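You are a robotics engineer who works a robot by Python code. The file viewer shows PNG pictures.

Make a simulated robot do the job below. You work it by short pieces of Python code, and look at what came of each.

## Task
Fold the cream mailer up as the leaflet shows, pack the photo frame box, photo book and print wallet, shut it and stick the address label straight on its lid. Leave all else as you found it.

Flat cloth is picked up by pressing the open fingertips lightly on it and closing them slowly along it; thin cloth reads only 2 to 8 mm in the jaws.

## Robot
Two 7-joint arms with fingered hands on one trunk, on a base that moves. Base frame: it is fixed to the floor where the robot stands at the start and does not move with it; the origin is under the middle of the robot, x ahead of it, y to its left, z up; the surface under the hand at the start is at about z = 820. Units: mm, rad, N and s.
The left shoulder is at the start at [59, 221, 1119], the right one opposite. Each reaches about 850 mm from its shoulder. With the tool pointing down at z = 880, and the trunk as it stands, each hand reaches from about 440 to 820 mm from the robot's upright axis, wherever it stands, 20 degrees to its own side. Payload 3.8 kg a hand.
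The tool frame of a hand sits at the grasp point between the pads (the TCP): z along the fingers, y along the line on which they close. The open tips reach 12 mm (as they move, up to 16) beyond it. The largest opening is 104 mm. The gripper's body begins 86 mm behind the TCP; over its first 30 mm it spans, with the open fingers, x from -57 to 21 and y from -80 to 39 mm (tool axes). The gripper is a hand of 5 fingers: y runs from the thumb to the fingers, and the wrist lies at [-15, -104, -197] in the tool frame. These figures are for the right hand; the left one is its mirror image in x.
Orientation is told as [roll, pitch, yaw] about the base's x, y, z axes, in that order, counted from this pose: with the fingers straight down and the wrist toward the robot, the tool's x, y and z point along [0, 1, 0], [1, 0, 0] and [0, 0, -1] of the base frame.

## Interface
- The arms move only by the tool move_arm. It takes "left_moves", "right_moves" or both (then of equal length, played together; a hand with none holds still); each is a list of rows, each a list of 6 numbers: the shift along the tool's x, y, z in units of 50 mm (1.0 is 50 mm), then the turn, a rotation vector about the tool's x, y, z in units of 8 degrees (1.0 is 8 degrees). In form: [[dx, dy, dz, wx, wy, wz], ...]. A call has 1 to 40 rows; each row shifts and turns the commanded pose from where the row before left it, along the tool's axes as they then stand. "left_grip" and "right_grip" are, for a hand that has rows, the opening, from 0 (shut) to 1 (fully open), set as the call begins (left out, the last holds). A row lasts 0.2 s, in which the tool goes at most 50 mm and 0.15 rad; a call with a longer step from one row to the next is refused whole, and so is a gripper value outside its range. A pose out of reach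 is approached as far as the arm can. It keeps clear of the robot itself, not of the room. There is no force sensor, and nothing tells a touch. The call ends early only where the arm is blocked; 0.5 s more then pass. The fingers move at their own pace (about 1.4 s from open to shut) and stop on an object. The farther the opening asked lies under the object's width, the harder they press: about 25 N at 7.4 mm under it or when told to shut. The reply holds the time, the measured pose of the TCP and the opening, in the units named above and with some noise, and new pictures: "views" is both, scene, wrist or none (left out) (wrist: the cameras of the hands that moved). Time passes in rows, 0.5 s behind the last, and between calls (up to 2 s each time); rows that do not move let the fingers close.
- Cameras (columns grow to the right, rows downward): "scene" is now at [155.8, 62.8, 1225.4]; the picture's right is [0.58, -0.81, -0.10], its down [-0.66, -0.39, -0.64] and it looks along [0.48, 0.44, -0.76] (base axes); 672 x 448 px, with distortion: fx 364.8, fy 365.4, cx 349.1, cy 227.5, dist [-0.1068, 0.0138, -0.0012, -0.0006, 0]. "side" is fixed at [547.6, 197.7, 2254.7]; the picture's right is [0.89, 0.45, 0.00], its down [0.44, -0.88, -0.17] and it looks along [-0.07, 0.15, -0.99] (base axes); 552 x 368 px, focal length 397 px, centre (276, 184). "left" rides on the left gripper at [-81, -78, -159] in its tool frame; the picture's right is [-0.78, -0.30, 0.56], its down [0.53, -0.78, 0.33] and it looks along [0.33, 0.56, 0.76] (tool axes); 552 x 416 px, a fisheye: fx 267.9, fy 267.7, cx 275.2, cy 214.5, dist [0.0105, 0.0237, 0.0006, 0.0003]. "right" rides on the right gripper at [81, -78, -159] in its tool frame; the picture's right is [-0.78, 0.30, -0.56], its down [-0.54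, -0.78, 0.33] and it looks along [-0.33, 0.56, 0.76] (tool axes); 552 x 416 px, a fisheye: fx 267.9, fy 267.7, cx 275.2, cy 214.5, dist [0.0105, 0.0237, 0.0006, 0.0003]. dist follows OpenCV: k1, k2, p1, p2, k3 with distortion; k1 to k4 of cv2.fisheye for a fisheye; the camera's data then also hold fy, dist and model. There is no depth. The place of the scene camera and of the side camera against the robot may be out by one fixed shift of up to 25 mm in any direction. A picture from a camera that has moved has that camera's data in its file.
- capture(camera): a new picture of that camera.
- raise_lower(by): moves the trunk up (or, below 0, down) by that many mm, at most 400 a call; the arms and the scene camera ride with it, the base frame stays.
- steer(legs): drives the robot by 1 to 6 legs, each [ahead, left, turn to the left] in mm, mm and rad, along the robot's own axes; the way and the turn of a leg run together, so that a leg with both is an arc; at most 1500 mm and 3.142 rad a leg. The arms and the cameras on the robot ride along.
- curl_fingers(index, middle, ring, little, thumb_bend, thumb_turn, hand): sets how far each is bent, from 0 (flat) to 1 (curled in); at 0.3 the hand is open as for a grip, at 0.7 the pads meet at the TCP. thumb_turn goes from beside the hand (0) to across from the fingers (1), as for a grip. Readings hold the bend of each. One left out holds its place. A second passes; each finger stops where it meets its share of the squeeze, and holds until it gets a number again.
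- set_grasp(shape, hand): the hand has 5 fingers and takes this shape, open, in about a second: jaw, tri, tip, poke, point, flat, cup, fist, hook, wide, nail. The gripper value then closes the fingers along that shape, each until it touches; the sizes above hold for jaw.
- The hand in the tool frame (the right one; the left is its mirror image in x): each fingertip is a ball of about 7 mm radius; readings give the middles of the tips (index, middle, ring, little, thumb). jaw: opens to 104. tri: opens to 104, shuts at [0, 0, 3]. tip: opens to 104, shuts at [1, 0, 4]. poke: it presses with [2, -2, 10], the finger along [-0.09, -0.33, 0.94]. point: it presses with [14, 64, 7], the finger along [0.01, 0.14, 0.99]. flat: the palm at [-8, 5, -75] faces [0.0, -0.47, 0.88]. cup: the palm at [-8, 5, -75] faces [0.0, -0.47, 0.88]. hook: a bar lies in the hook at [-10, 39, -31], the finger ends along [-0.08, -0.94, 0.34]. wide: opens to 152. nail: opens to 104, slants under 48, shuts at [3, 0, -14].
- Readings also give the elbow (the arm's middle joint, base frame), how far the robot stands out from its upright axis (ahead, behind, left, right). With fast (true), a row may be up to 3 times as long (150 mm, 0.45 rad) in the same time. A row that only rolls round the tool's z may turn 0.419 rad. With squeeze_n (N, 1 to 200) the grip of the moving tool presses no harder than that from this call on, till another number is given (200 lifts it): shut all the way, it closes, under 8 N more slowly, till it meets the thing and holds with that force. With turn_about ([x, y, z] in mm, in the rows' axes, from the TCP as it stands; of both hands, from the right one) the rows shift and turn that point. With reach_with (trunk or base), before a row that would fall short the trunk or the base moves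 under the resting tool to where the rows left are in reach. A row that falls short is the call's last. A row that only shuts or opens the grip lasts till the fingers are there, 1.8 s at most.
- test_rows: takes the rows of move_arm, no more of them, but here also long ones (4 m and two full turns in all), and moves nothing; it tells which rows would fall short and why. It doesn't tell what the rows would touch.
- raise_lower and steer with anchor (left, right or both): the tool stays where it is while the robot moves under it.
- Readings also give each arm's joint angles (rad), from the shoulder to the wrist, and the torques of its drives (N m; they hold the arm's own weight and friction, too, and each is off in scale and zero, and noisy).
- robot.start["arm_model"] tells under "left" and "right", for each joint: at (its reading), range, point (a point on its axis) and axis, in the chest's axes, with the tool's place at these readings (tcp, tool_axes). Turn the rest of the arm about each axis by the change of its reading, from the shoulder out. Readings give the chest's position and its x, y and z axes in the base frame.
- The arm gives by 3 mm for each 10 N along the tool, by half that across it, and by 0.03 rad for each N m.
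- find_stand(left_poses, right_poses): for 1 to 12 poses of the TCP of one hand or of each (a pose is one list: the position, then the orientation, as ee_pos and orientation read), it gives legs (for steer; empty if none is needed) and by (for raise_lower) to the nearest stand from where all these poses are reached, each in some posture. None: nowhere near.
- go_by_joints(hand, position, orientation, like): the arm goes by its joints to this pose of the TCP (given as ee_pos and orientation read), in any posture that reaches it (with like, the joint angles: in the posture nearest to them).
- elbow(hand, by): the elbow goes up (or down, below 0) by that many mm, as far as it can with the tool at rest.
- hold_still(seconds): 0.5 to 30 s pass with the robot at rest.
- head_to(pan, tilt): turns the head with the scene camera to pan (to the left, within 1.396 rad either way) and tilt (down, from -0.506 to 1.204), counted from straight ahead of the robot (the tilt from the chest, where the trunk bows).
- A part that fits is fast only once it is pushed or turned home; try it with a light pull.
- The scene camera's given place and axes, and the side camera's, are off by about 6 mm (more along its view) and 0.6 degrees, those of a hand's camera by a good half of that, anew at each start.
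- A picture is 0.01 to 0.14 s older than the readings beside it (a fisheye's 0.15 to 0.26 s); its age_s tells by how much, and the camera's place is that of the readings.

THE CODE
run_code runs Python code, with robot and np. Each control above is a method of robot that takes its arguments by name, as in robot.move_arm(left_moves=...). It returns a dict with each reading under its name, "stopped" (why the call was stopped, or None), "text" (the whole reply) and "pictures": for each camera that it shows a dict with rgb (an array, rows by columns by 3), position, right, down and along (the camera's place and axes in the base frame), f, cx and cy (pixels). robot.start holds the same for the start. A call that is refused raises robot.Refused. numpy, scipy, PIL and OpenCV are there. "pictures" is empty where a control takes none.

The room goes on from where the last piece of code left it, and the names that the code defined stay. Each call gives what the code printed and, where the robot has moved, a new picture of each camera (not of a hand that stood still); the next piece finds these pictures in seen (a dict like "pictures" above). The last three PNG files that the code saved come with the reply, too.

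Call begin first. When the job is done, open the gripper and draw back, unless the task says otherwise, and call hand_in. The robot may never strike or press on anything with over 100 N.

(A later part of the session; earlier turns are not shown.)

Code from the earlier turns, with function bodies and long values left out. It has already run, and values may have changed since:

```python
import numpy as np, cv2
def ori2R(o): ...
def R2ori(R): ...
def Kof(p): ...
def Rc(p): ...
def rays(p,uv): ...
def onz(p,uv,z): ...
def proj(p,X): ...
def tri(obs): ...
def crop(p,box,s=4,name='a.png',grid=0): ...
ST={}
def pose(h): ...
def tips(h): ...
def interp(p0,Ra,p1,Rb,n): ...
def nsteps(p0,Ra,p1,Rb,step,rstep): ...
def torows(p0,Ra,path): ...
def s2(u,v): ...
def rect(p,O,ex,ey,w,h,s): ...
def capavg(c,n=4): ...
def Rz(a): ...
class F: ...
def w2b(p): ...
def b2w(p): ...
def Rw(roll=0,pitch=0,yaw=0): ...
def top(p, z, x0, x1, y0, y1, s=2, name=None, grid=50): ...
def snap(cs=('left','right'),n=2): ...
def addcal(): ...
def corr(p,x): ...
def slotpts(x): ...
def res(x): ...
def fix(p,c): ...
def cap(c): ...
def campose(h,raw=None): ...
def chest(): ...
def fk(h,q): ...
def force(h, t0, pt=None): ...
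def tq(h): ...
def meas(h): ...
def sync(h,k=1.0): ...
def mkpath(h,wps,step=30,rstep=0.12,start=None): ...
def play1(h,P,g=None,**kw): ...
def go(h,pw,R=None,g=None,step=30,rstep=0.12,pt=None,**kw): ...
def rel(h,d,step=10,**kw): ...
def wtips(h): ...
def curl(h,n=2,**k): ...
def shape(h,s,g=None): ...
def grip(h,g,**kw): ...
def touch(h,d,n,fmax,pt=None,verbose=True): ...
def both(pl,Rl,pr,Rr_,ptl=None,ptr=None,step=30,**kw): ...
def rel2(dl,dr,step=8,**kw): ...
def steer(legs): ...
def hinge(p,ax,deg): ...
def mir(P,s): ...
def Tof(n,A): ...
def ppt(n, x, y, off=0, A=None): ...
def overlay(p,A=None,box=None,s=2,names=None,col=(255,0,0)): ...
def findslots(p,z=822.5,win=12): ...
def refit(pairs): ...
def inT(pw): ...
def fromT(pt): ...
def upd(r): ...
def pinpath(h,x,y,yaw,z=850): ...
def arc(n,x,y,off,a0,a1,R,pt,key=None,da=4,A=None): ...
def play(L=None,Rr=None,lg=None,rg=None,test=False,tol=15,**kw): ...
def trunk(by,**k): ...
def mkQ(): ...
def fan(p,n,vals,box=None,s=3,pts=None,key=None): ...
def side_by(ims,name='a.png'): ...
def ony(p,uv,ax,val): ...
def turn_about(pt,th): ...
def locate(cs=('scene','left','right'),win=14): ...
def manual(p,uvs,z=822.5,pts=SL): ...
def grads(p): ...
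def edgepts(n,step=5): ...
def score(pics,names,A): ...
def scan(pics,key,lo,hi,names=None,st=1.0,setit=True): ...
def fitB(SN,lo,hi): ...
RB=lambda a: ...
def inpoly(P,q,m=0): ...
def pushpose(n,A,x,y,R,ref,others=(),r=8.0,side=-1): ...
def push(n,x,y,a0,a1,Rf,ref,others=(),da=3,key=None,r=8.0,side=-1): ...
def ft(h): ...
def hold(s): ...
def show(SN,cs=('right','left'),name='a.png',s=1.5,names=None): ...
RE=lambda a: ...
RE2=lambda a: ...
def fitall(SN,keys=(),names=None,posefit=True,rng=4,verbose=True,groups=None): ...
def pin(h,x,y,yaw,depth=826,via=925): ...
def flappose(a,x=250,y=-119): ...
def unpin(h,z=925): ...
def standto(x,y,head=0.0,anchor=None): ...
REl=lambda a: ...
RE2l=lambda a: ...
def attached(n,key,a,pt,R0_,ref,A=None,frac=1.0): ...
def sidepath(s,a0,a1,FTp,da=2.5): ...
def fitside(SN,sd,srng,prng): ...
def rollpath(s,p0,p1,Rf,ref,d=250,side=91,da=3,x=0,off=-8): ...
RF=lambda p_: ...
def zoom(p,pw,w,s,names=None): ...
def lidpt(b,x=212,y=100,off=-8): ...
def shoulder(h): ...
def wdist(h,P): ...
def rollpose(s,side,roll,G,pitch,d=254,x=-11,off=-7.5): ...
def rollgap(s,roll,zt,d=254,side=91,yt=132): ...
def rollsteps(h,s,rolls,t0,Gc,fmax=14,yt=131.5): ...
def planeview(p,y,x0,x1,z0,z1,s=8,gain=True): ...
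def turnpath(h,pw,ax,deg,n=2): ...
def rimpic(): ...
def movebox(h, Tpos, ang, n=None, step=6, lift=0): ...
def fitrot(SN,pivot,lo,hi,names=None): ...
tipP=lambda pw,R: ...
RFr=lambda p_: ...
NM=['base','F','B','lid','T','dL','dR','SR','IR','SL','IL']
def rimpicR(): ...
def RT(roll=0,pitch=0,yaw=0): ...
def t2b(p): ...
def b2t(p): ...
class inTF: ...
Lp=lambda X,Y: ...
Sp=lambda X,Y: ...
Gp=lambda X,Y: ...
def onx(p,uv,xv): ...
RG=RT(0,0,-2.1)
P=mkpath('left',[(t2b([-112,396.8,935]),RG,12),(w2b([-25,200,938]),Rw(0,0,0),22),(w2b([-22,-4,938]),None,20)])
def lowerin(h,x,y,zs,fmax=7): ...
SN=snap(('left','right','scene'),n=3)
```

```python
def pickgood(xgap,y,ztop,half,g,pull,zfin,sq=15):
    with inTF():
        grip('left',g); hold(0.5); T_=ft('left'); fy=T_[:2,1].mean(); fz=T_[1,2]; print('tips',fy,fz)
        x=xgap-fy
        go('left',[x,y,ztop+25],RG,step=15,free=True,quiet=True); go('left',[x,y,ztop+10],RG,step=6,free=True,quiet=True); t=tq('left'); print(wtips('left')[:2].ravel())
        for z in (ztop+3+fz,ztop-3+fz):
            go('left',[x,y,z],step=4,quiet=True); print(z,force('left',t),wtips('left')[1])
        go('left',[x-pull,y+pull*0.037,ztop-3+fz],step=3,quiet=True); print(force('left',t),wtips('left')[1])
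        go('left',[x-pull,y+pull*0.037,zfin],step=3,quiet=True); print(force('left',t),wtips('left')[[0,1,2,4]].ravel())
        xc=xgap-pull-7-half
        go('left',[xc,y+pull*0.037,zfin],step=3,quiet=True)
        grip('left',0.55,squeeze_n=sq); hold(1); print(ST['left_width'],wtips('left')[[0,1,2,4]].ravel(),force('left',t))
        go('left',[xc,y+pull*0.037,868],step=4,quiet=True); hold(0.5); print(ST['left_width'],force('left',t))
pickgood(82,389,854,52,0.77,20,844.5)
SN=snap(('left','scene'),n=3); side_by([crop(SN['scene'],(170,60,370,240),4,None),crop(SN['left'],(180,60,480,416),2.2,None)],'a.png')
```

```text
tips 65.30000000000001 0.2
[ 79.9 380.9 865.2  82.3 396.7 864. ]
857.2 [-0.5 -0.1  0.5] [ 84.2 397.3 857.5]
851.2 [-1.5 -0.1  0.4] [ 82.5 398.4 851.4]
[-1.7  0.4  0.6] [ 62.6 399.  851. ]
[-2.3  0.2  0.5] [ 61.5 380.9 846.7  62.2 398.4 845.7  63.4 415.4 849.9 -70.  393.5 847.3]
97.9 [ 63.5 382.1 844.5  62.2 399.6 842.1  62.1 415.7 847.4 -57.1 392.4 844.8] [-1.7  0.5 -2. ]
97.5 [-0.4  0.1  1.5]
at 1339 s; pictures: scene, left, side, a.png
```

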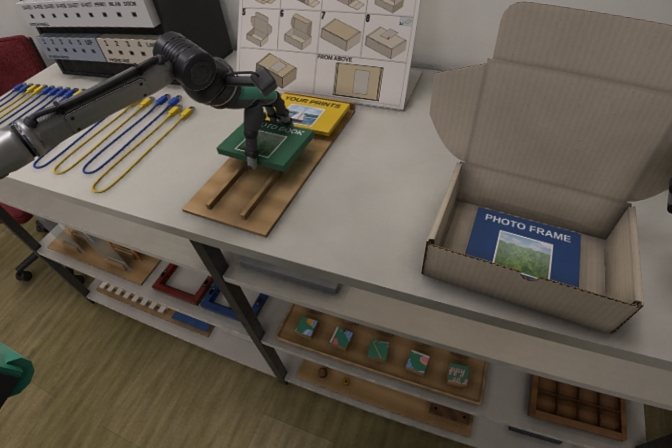

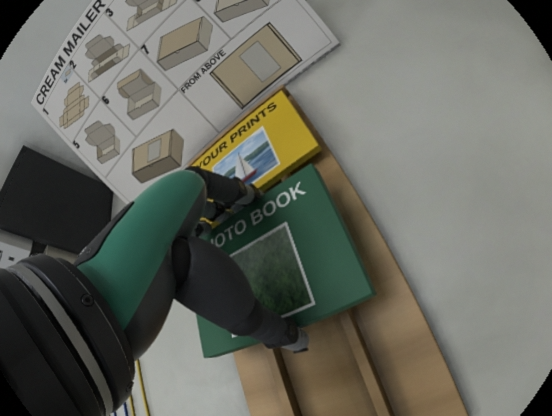

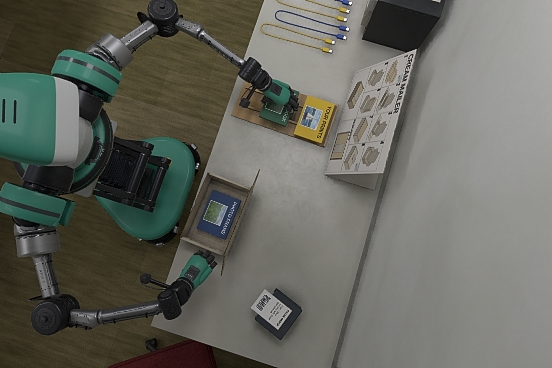

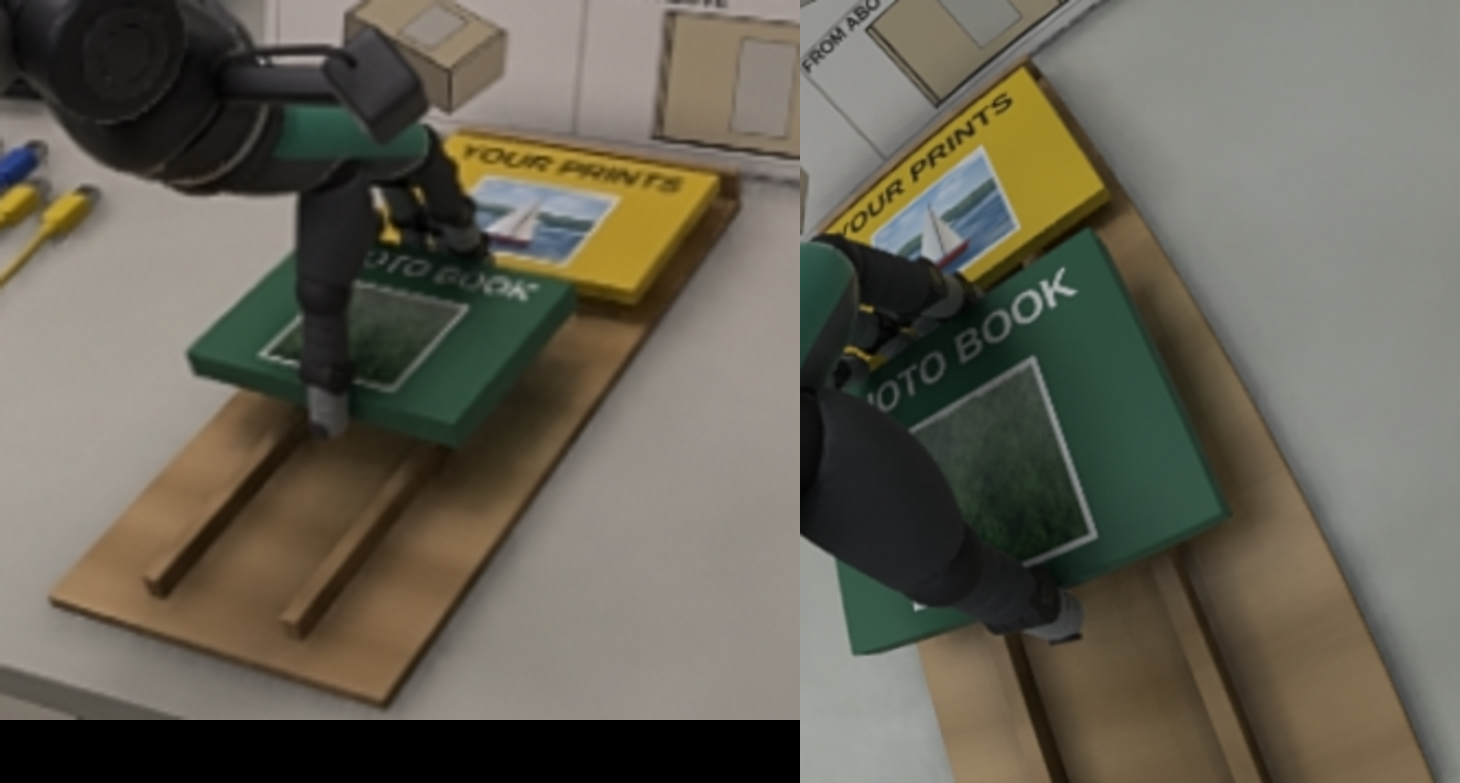

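```python
play(L=mkpath('left',[(t2b([-20,390,930]),RG,12),(w2b([-25,200,935]),Rw(0,0,0),22),(w2b([-22,-7,935]),None,20)]),free=True)
SN=snap(('left','right'),n=2); fitall(SN,['F','B','lid'],names=NM,posefit=True,rng=4)
lowerin('left',-1,-7.5,[905,880,862,854,850,847,844],fmax=4)
SN=snap(('left','right','scene'),n=3)
side_by([overlay(SN[c],s=1.5,names=['base','F','B']) for c in ('left','right')],'a.png'); print(ST['left_width'],wtips('left'))
```

```text
left [-20.6  -4.5 933.7] err [ 1.4  2.5 -1.3] rot 0.003 w 100.2 t 1345.0
fit 0.88->0.93 d [0.2 0.5] -0.003 {'F': 85.5, 'B': 85.0, 'lid': 1.3} T [-83.8 -49.9] -0.073
880 [ 0.2 -0.6 -0.9] [ -1.4  -7.2 878.6]
862 [-0.  -0.3 -0.5] [ -1.5  -8.  860.7]
854 [ 0.2 -0.5 -1.2] [ -0.8  -8.6 853.7]
850 [-1.5  0.  -2.8] [ -2.1  -8.3 851.6]
847 [-1.9  0.1 -6.9] [ -0.8  -7.  848.4]
98.7 [[ 58.6 -12.8 847. ]
 [ 57.8   3.9 845.7]
 [ 57.6  20.3 847.8]
 [ 52.5  35.6 865.3]
 [-59.7  -7.3 846.7]]
at 1352 s; pictures: scene, left, side, a.png
```

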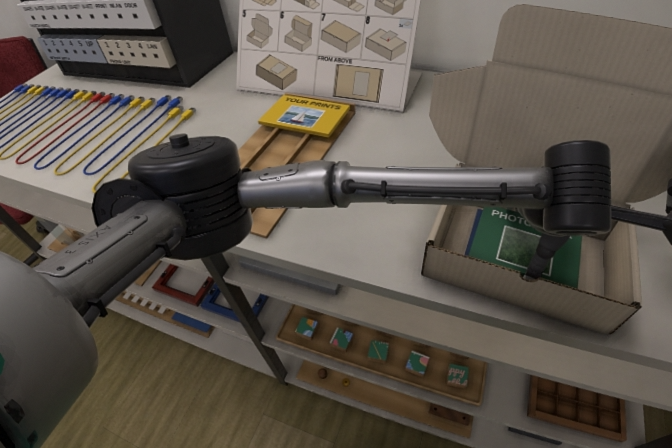

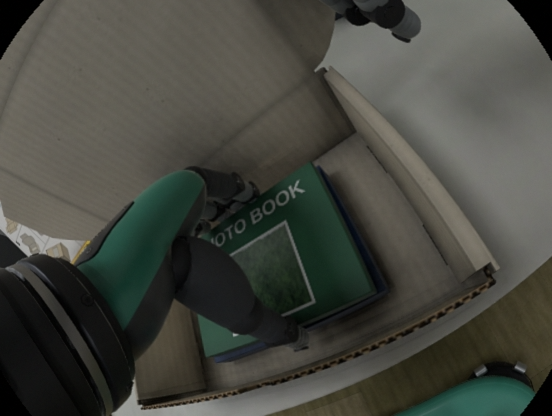

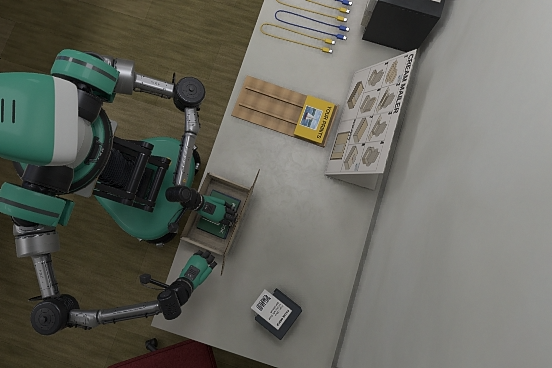

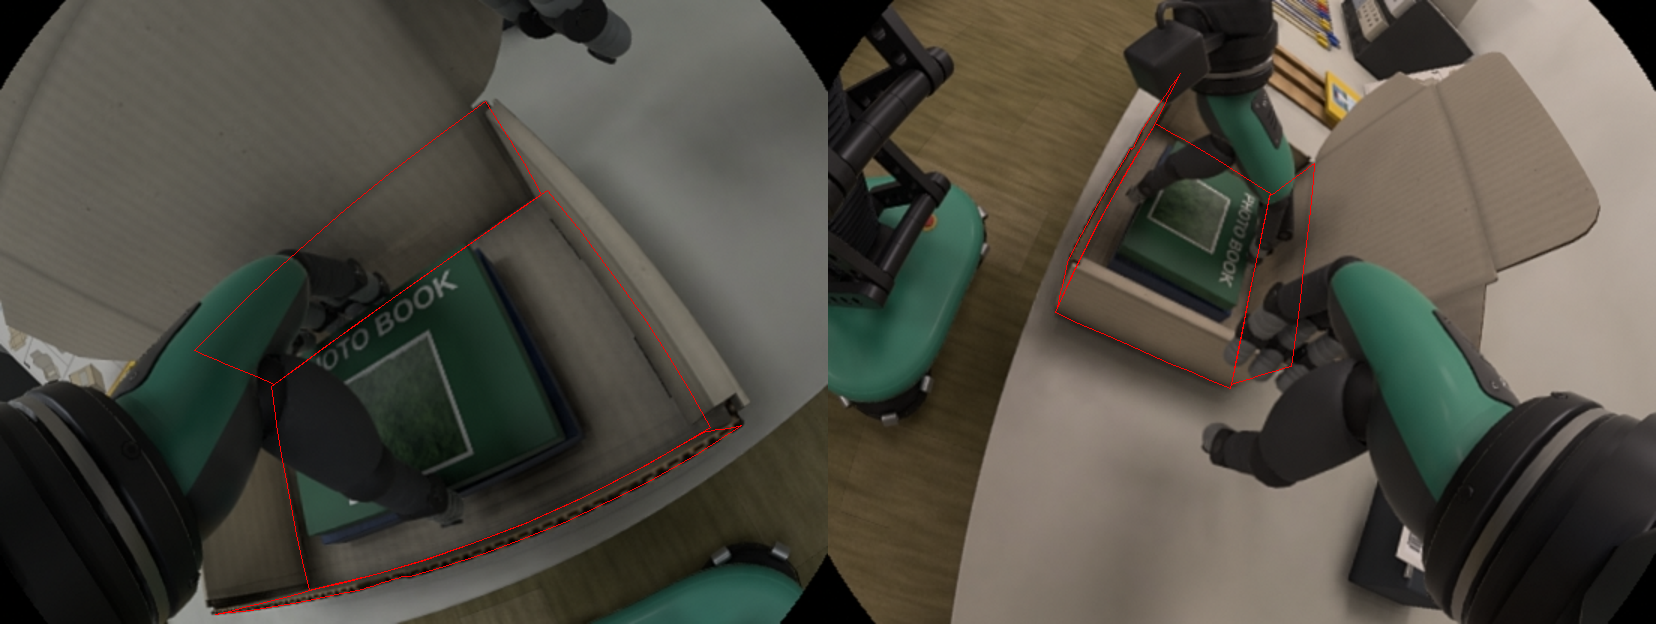

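```python
go('left',[-1,-7.5,849.5],step=3,quiet=True)
grip('left',0.765,squeeze_n=200); hold(1); print(ST['left_width'])
play(L=mkpath('left',[(w2b([-2,-7,875]),None,8),(w2b([-5,-7,915]),None,12),(w2b([-25,-4,935]),None,12),(w2b([-25,200,938]),None),(t2b([80,385,910]),RG)]),free=True)
SN=snap(('left','scene'),n=3)
with inTF(): top(SN['left'],849.3,50,240,290,500,4,'a.png',grid=20)
P=mkpath('left',[(t2b([136,385,875]),RG),(t2b([136,385,848]),RG)]); print(wdist('left',P),play(L=P,test=True))
```

```text
117.4
left [135.2 444.7 910.4] err [ 3.3 -1.   0.4] rot 0.004 w 117.4 t 1361.6
[563.2 581.5 600.  603.2] True
at 1362 s; pictures: scene, left, side, a.png
```

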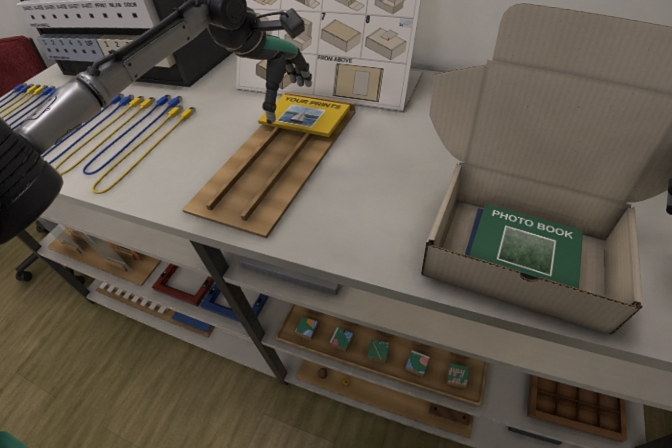

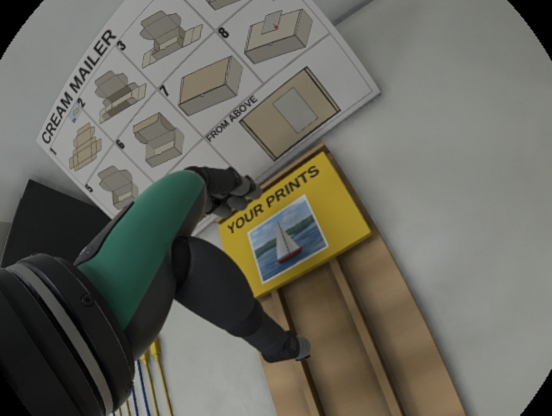

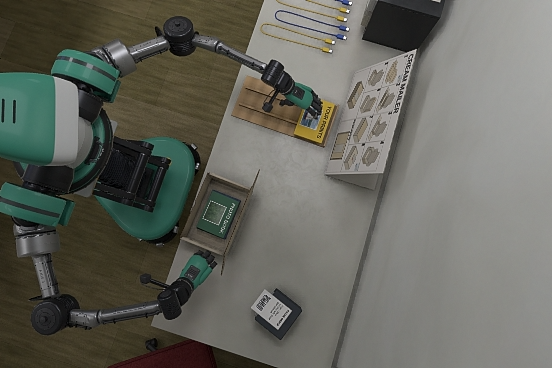

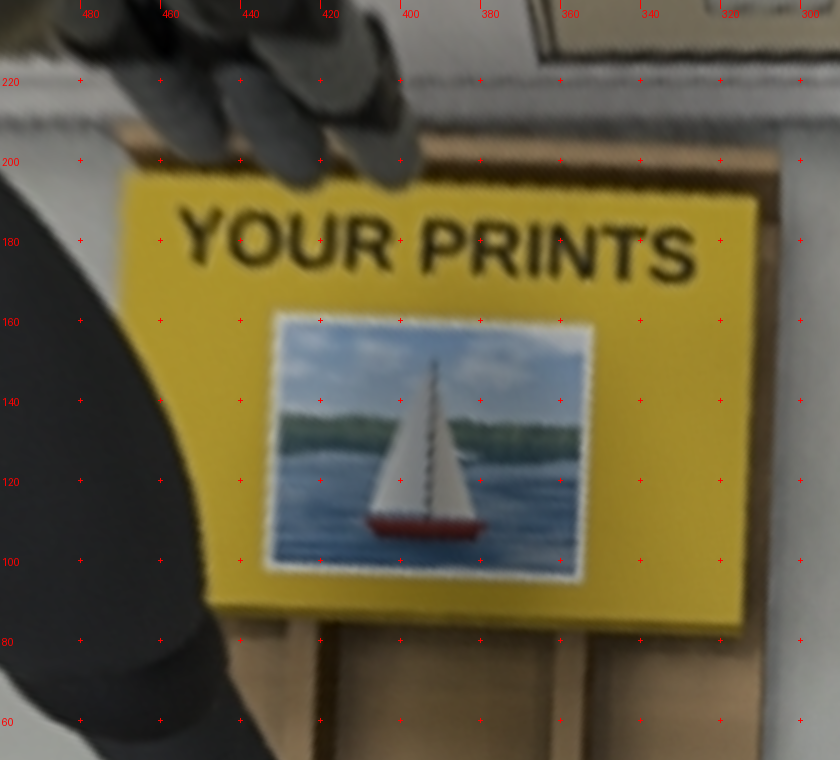

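```python
with inTF():
    grip('left',0.79); hold(0.5); T_=ft('left'); fy=T_[:2,1].mean(); fz=T_[1,2]; print('tips',fy,fz)
    x=202-fy; y=384
    go('left',[x,y,875],RG,step=15,free=True,quiet=True); go('left',[x,y,860],RG,step=6,free=True,quiet=True); t2=tq('left'); print(wtips('left')[:2].ravel())
    x=x+202-wtips('left')[:2,0].mean()*0.5-101
    for z in (854+fz,850+fz):
        go('left',[x,y,z],step=4,quiet=True); print(z,force('left',t2),wtips('left')[1])
    go('left',[x-8,y+0.3,848+fz],step=2,quiet=True); print(force('left',t2),wtips('left')[1])
    go('left',[x-40,y+1.5,845+fz],step=4,quiet=True); print(force('left',t2),wtips('left')[1])
    SN=snap(('left',),n=3); top(SN['left'],849.3,10,230,290,500,4,'a.png',grid=20); print(wtips('left'))
```

```text
tips 66.45 -0.3
[201.  375.1 860.8 202.6 392.8 859.4]
853.7 [ 0.1 -0.3 -0.4] [201.8 391.2 854.1]
849.7 [-0.3 -0.3 -2. ] [203.1 391.8 852.4]
[ 0.3 -0.5 -1.4] [195.8 391.5 849.6]
[-1.   1.1  0.3] [163.7 393.9 846.8]
[[162.4 377.6 847.4]
 [163.9 394.  846.8]
 [165.1 411.5 849.4]
 [160.8 426.4 869.9]
 [ 28.7 388.2 848.5]]
at 1371 s; pictures: scene, left, side, a.png
```

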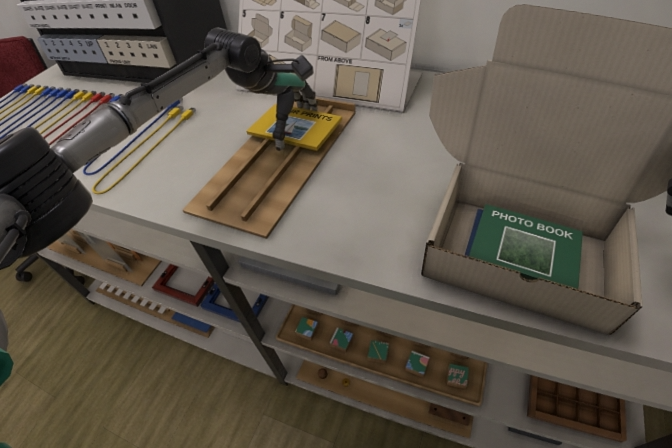

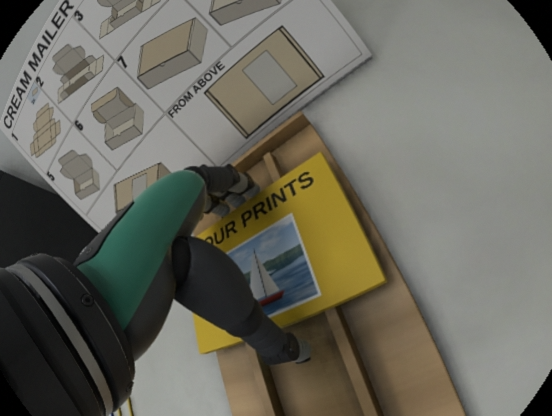

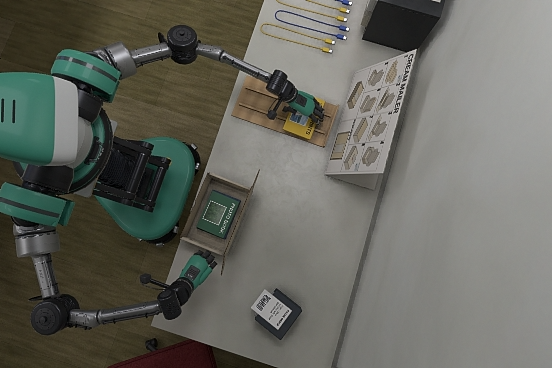

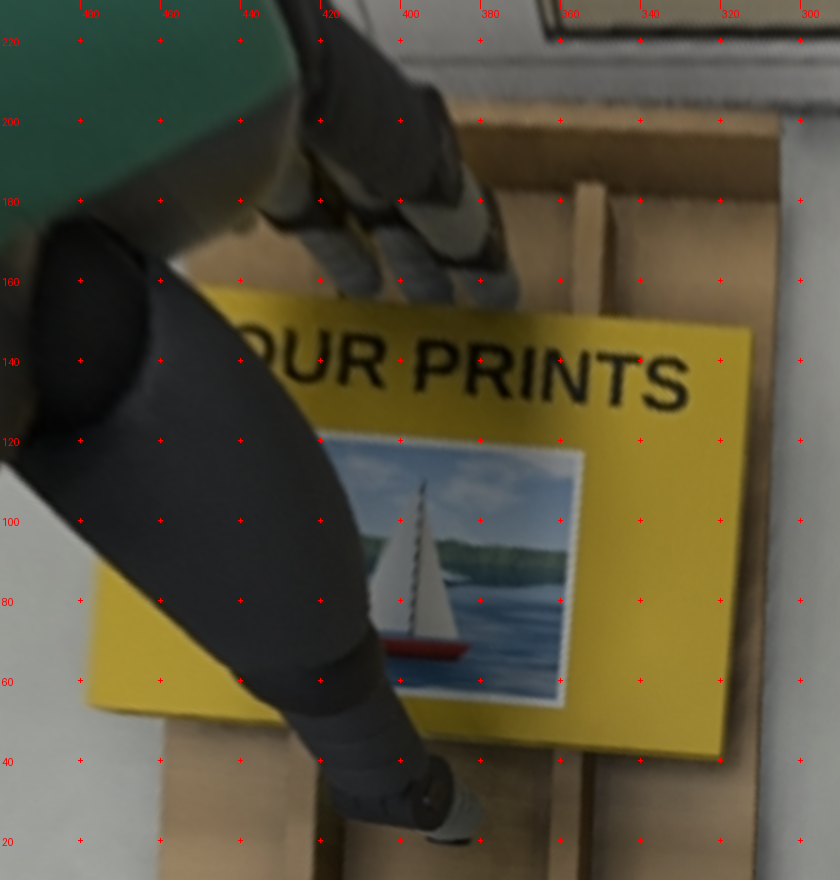

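```python
with inTF():
    go('left',[101,384.5,842],RT(0,0,-3),step=3,quiet=True); print(force('left',t2),wtips('left')[[0,1,2,4]].ravel())
    grip('left',0.55,squeeze_n=14); hold(1); print(ST['left_width'],wtips('left')[[0,1,2,4]].ravel(),force('left',t2))
    go('left',[100,384.5,864],step=4,quiet=True); hold(1); print(ST['left_width'],force('left',t2))
SN=snap(('left','scene'),n=3); side_by([crop(SN['scene'],(210,50,370,200),5,None),crop(SN['left'],(180,60,480,416),2.2,None)],'a.png')
```

```text
[-0.6  1.2 -0. ] [167.8 374.5 845.7 169.6 390.9 845.1 171.2 408.3 847.8  34.4 387.6 846.8]
100.0 [159.2 373.4 842.3 159.8 391.  840.8 159.5 406.8 843.9  39.1 386.3 843.6] [ 0.4  0.5 -1.6]
99.9 [-0.7  0.8  1.4]
at 1377 s; pictures: scene, left, side, a.png
```

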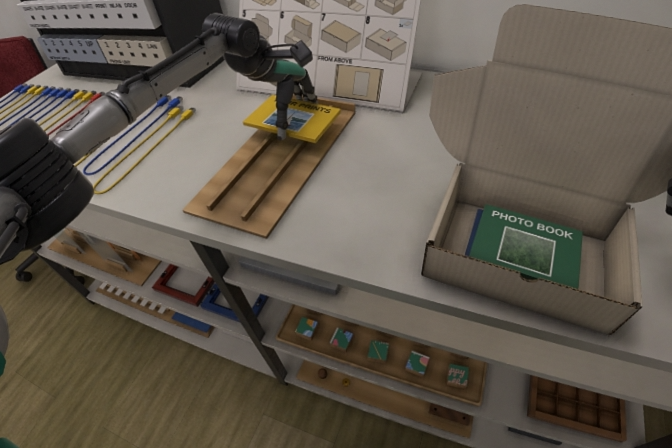

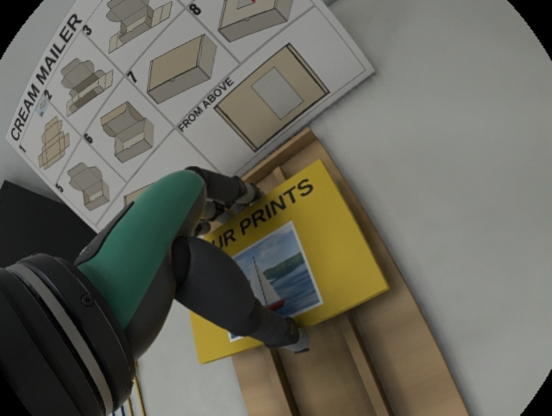

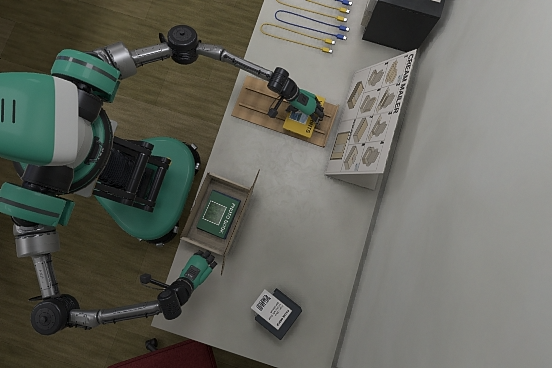

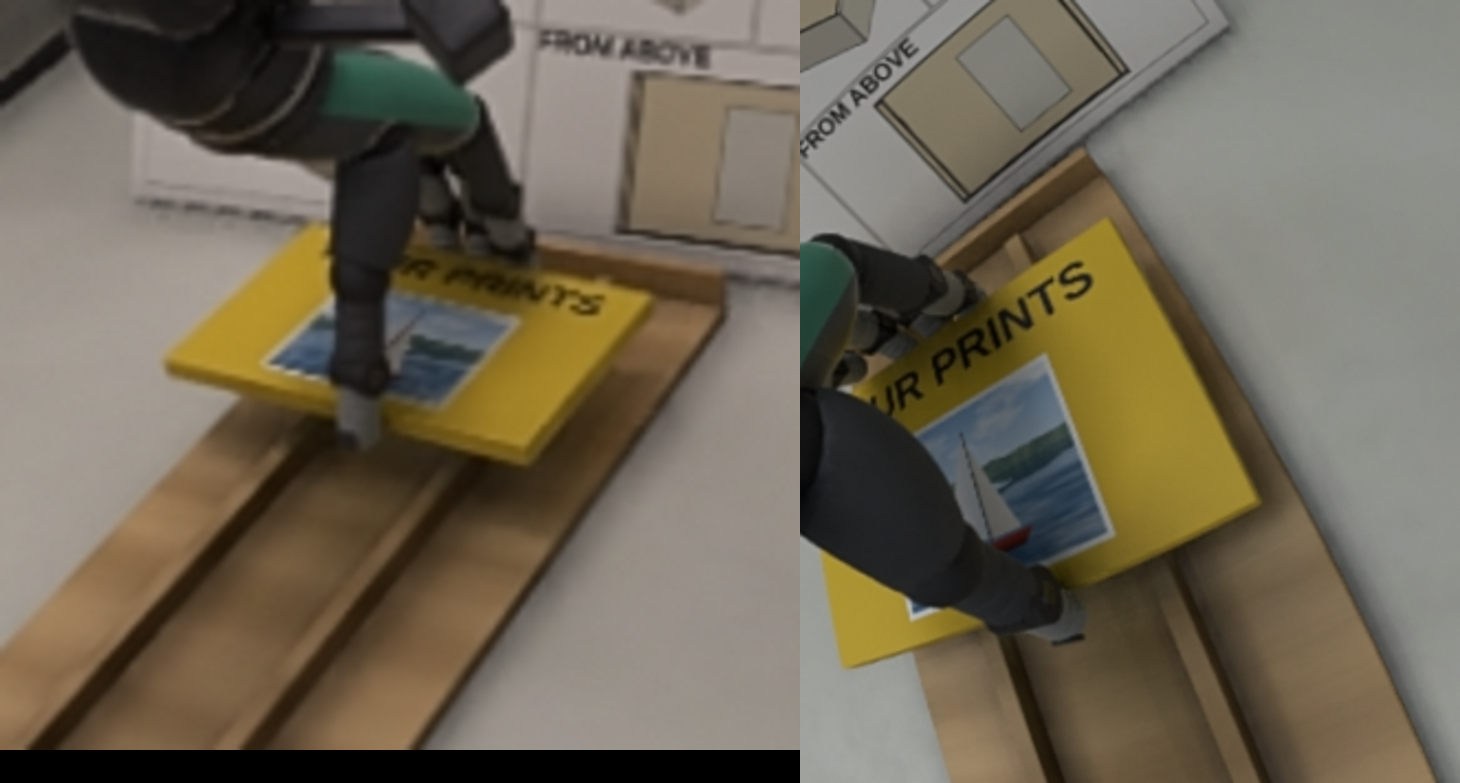

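```python
play(L=mkpath('left',[(t2b([60,385,900]),None,12),(t2b([-20,360,930]),RG,18),(w2b([-25,200,935]),Rw(0,0,0),22),(w2b([-22,-10,935]),None,20)]),free=True)
SN=snap(('left','right'),n=2); fitall(SN,['F','B','lid'],names=NM,posefit=True,rng=4)
lowerin('left',0,-10,[905,885,872,866,863,860,857,854],fmax=3.5)
SN=snap(('left','right','scene'),n=3)
side_by([overlay(SN[c],s=1.5,names=['base','F','B']) for c in ('left','right')],'a.png'); print(ST['left_width'],wtips('left'))
```

```text
left [-25.4 -10.5 934. ] err [-3.4 -0.5 -1. ] rot 0.011 w 85.2 t 1383.9
fit 0.90->1.01 d [-1.5  1.5] 0.007 {'F': 84.5, 'B': 84.0, 'lid': 1.5} T [-85.2 -48.3] -0.065
885 [-0.6 -0.3  0.3] [ -0.3 -10.8 884.3]
872 [-1.2 -0.3  0.9] [ -1.2 -10.7 872.5]
866 [-0.7 -0.2 -3.1] [  0.4 -11.5 869.2]
863 [-1.9 -0.6 -6.6] [  0.2 -11.9 868.9]
82.5 [[ 49.  -16.9 865.6]
 [ 48.8   0.2 865. ]
 [ 49.6  17.5 868.7]
 [ 49.5  31.9 884.5]
 [-49.7 -10.7 864.6]]
at 1390 s; pictures: scene, left, side, a.png
```

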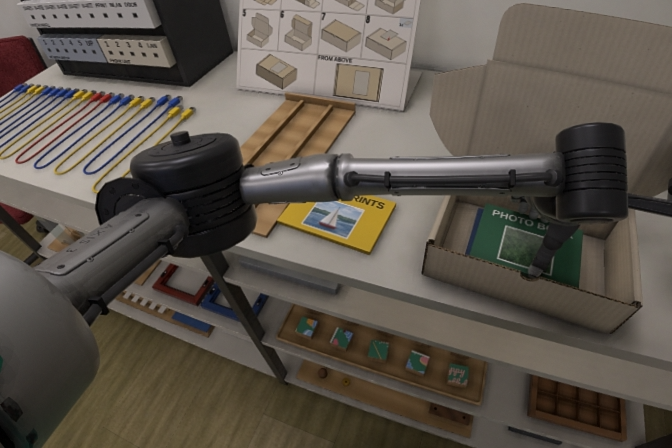

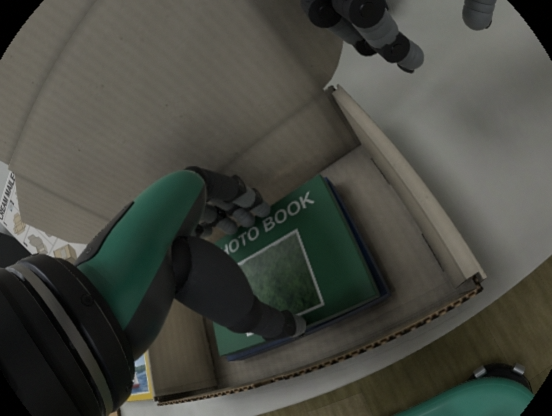

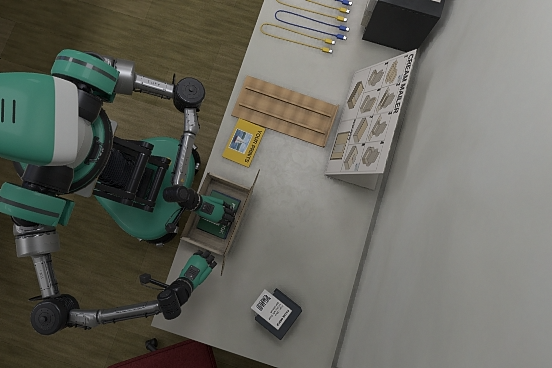

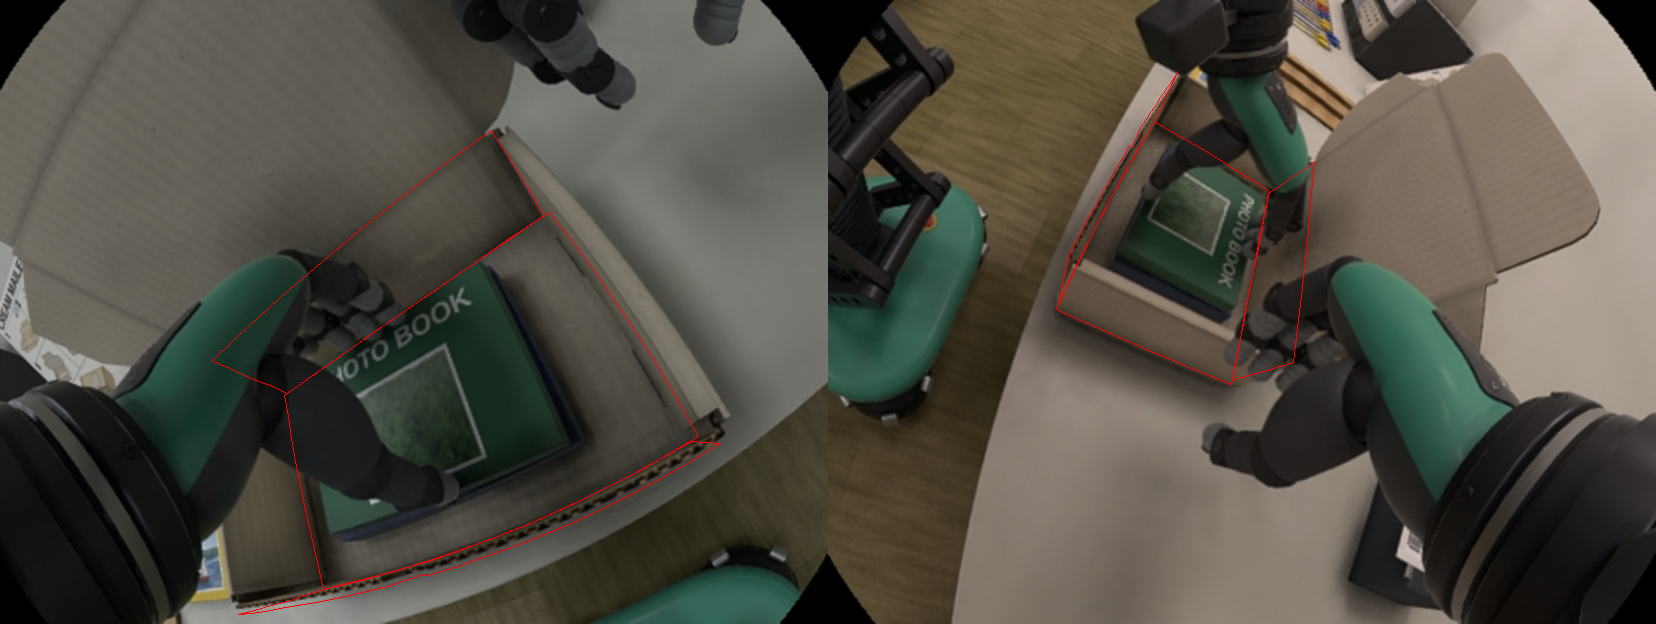

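```python
play(L=mkpath('left',[(w2b([0,-10,880]),None,8),(w2b([-5,-7,915]),None,12),(w2b([-25,-4,935]),None,12),(w2b([-25,200,935]),None),(t2b([-75,235,915]),RG)]),free=True)
grip('left',0.82,squeeze_n=200); hold(1)
SN=snap(('left','scene'),n=4)
with inTF(): side_by([top(SN['left'],828.5,-210,0,100,320,3.5,None,grid=20),top(SN['scene'],828.5,-210,0,100,320,3.5,None,grid=20)],'a.png')
for yw in (0,-25):
    P=mkpath('left',[(t2b([-240,205,900]),RT(0,-40,yw)),(t2b([-260,205,835]),RT(0,-75,yw)),(t2b([-205,205,824]),None)]); print(yw,wdist('left',P).min(),play(L=P,test=True))
```

```text
left [ -8.  284.3 914.5] err [ 0.2  0.9 -0.5] rot 0.010 w 85.5 t 1394.7
left hand would fall short: row 3, 4, 5, 6, 7, 8, 9, 10, 11, 12 (row 3: joint 4 at its end (1 is at the shoulder); short by 17.0 mm and 0.07 rad; another posture of the arm reaches the last pose; with reach_with the robot looks for a place from which the rows are in reach)
left fingertips at the last pose, as now bent (base frame): [[164.0, 440.0, 890.0], [161.0, 456.0, 892.0], [155.0, 473.0, 894.0], [133.0, 484.0, 894.0], [125.0, 440.0, 758.0]]
0 173.96440542006417 False
left hand would fall short: row 4, 5, 6, 7, 8, 9, 10, 11, 12, 13 (row 4: joint 4 at its end (1 is at the shoulder); short by 21.0 mm and 0.087 rad; another posture of the arm reaches the last pose; with reach_with the robot looks for a place from which the rows are in reach)
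left fingertips at the last pose, as now bent (base frame): [[161.0, 433.0, 890.0], [165.0, 449.0, 892.0], [166.0, 467.0, 894.0], [151.0, 486.0, 894.0], [125.0, 449.0, 758.0]]
-25 201.81745685183364 False
at 1401 s; pictures: scene, left, side, a.png
```

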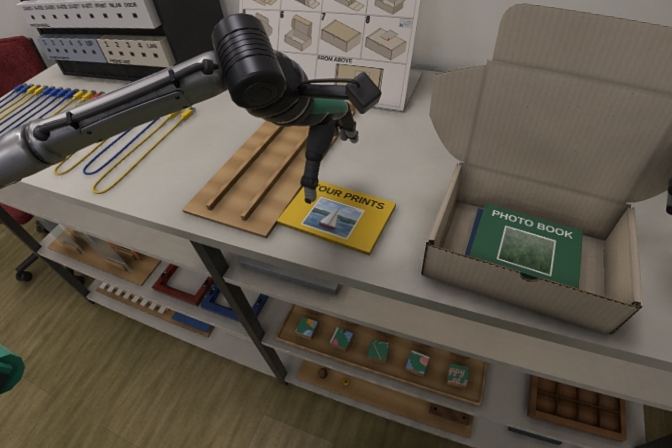

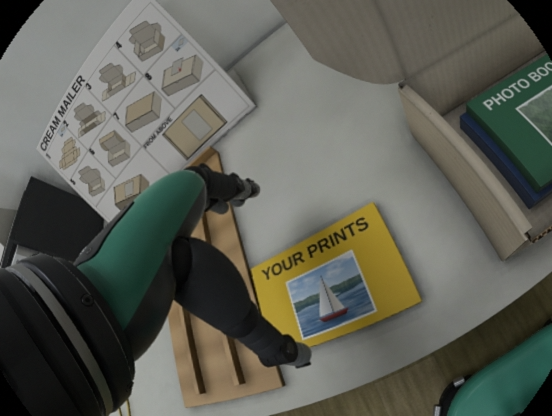

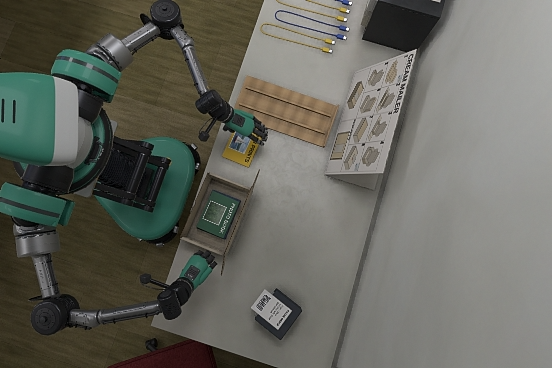

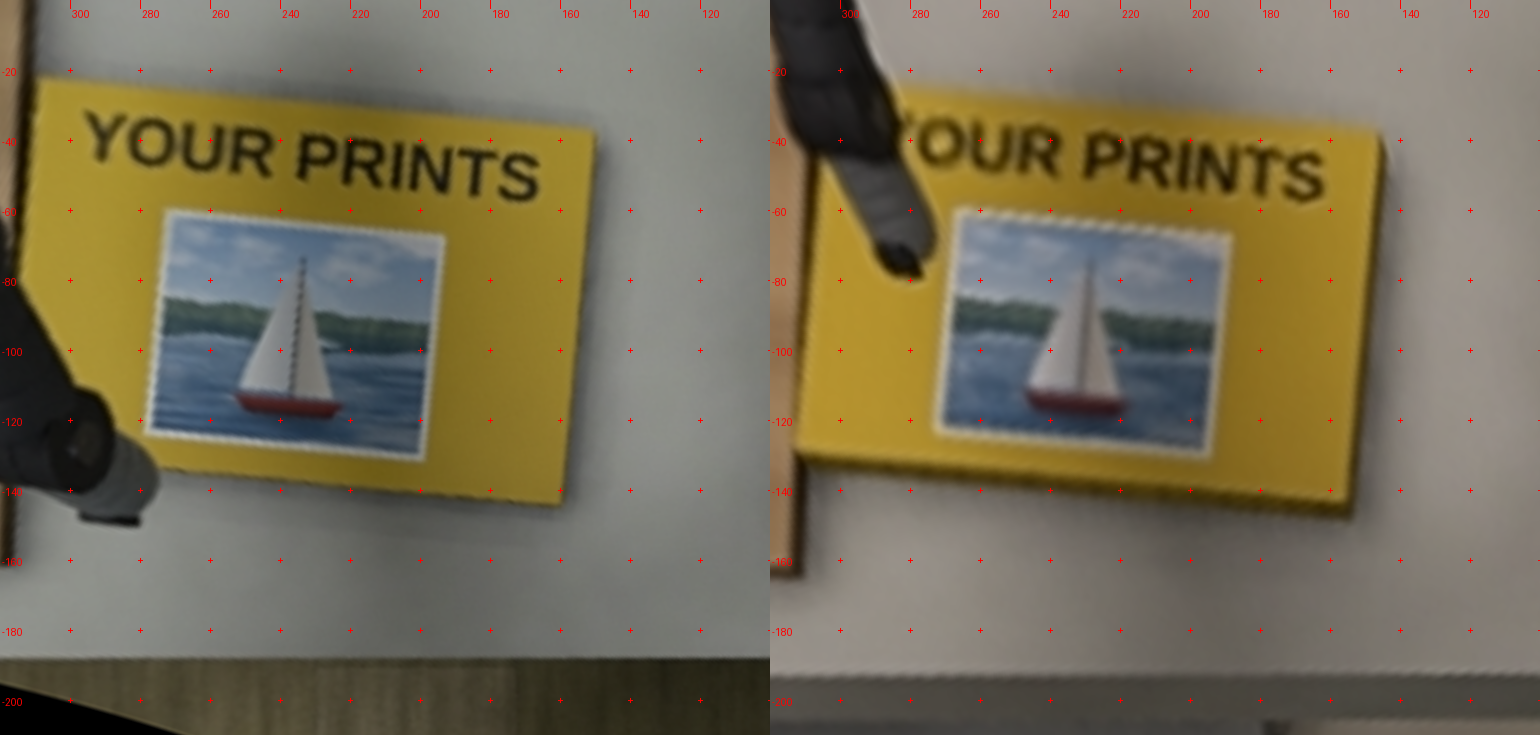

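```python
with inTF():
    RY=RT(0,0,-5.4)
    go('left',[-84,228,860],RY,step=15,free=True,quiet=True); go('left',[-84,228,836],step=8,free=True,quiet=True); t2=tq('left'); print(wtips('left')[[0,1,2,4]].ravel())
    go('left',[-84,228,828],step=4,quiet=True); print(force('left',t2),wtips('left')[[0,1,2,4]].ravel())
    grip('left',0.66,squeeze_n=5); hold(1.5); print(ST['left_width'],force('left',t2),wtips('left')[[0,1,2,4]].ravel())
    go('left',[-86,208,829],step=5,quiet=True)
    go('left',[-130,208,829],RT(0,0,0),step=6,quiet=True); print(ST['left_width'],force('left',t2))
    SN=snap(('left',),n=3); top(SN['left'],828.5,-260,-40,100,320,3.5,'a.png',grid=20)
```

```text
[ -16.2  213.9  839.   -13.5  231.4  839.6  -12.1  246.8  842.9 -153.4  232.6  841.2]
[-1.2  0.8  1. ] [ -15.1  214.7  830.   -12.5  232.2  830.6  -11.   247.6  833.9 -152.4  233.7  832.2]
108.0 [-0.9  0.7 -3.1] [ -26.8  216.8  826.6  -20.7  232.6  828.   -25.1  250.9  828.5 -145.9  232.9  830.2]
107.9 [-2.3  0.6 -1.1]
at 1411 s; pictures: scene, left, side, a.png
```

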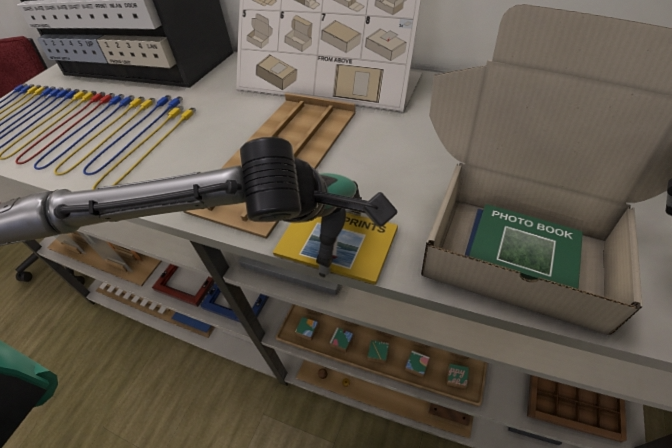

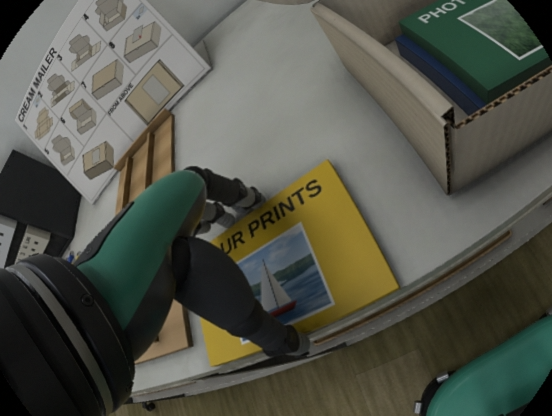

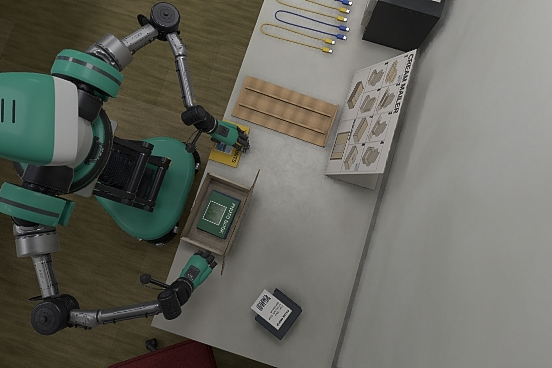

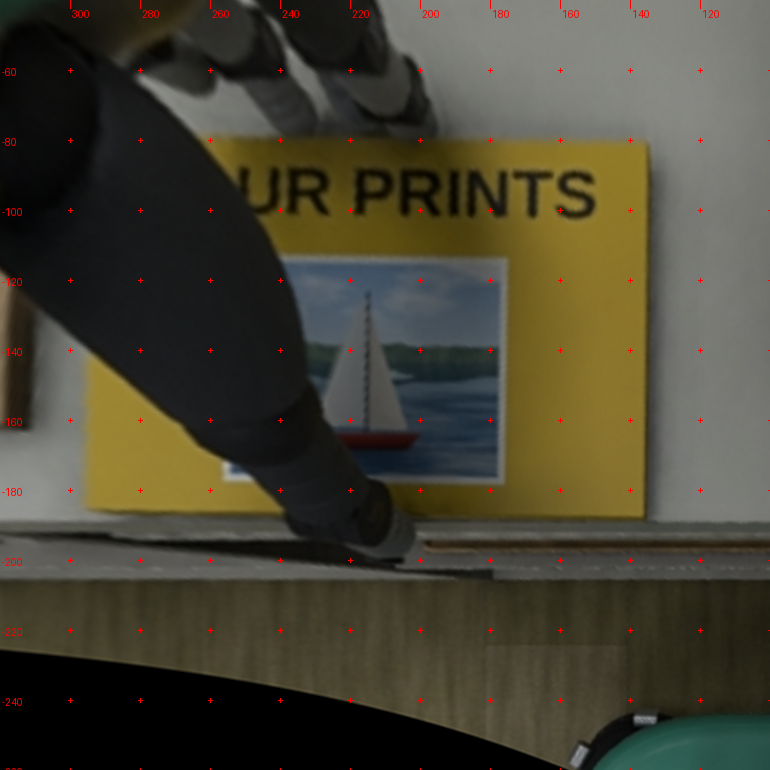

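```python
with inTF():
    go('left',[-167,208,829],step=5,quiet=True)
    grip('left',0.82,squeeze_n=200); hold(1)
    go('left',[-167,208,850],step=6,quiet=True); go('left',[-150,208,900],step=15,quiet=True,free=True)
    SN=snap(('left',),n=3); top(SN['left'],828.5,-260,-40,100,320,3.5,'a.png',grid=20)
    shape('left','jaw',0.45)
    standto(-740,10)
print(b2t(pose('left')[0]),b2t(pose('right')[0]))
for yw in (0,-15):
    P=mkpath('left',[(t2b([-275,208,870]),RT(0,-40,yw)),(t2b([-270,208,835]),RT(0,-78,yw)),(t2b([-208,208,824]),None)]); print(yw,wdist('left',P)[[0,-1]],wdist('left',P).min(),play(L=P,test=True))
    P+=mkpath('left',[(t2b([-208,208,900]),RT(0,-70,yw)),(t2b([-200,208,960]),RT(0,-55,yw)),(w2b([-70,0,960]),Rw(0,-55,yw)),(w2b([-30,0,912]),Rw(0,-52,yw))],start=P[-1]); print(wdist('left',P).min(),wdist('left',P)[-1],play(L=P,test=True))
```

```text
stand [-738.4   12.4] 0.004
[-290.9  204.9  899.8] [-219.2 -227.9  942.2]
0 [274.5 449.6] 252.64321253701388 True
252.64321253701388 466.160476599378 True
-15 [277.2 458.3] 257.6480800757862 True
257.6480800757862 451.032124673097 True
at 1424 s; pictures: scene, right, left, side, a.png
```

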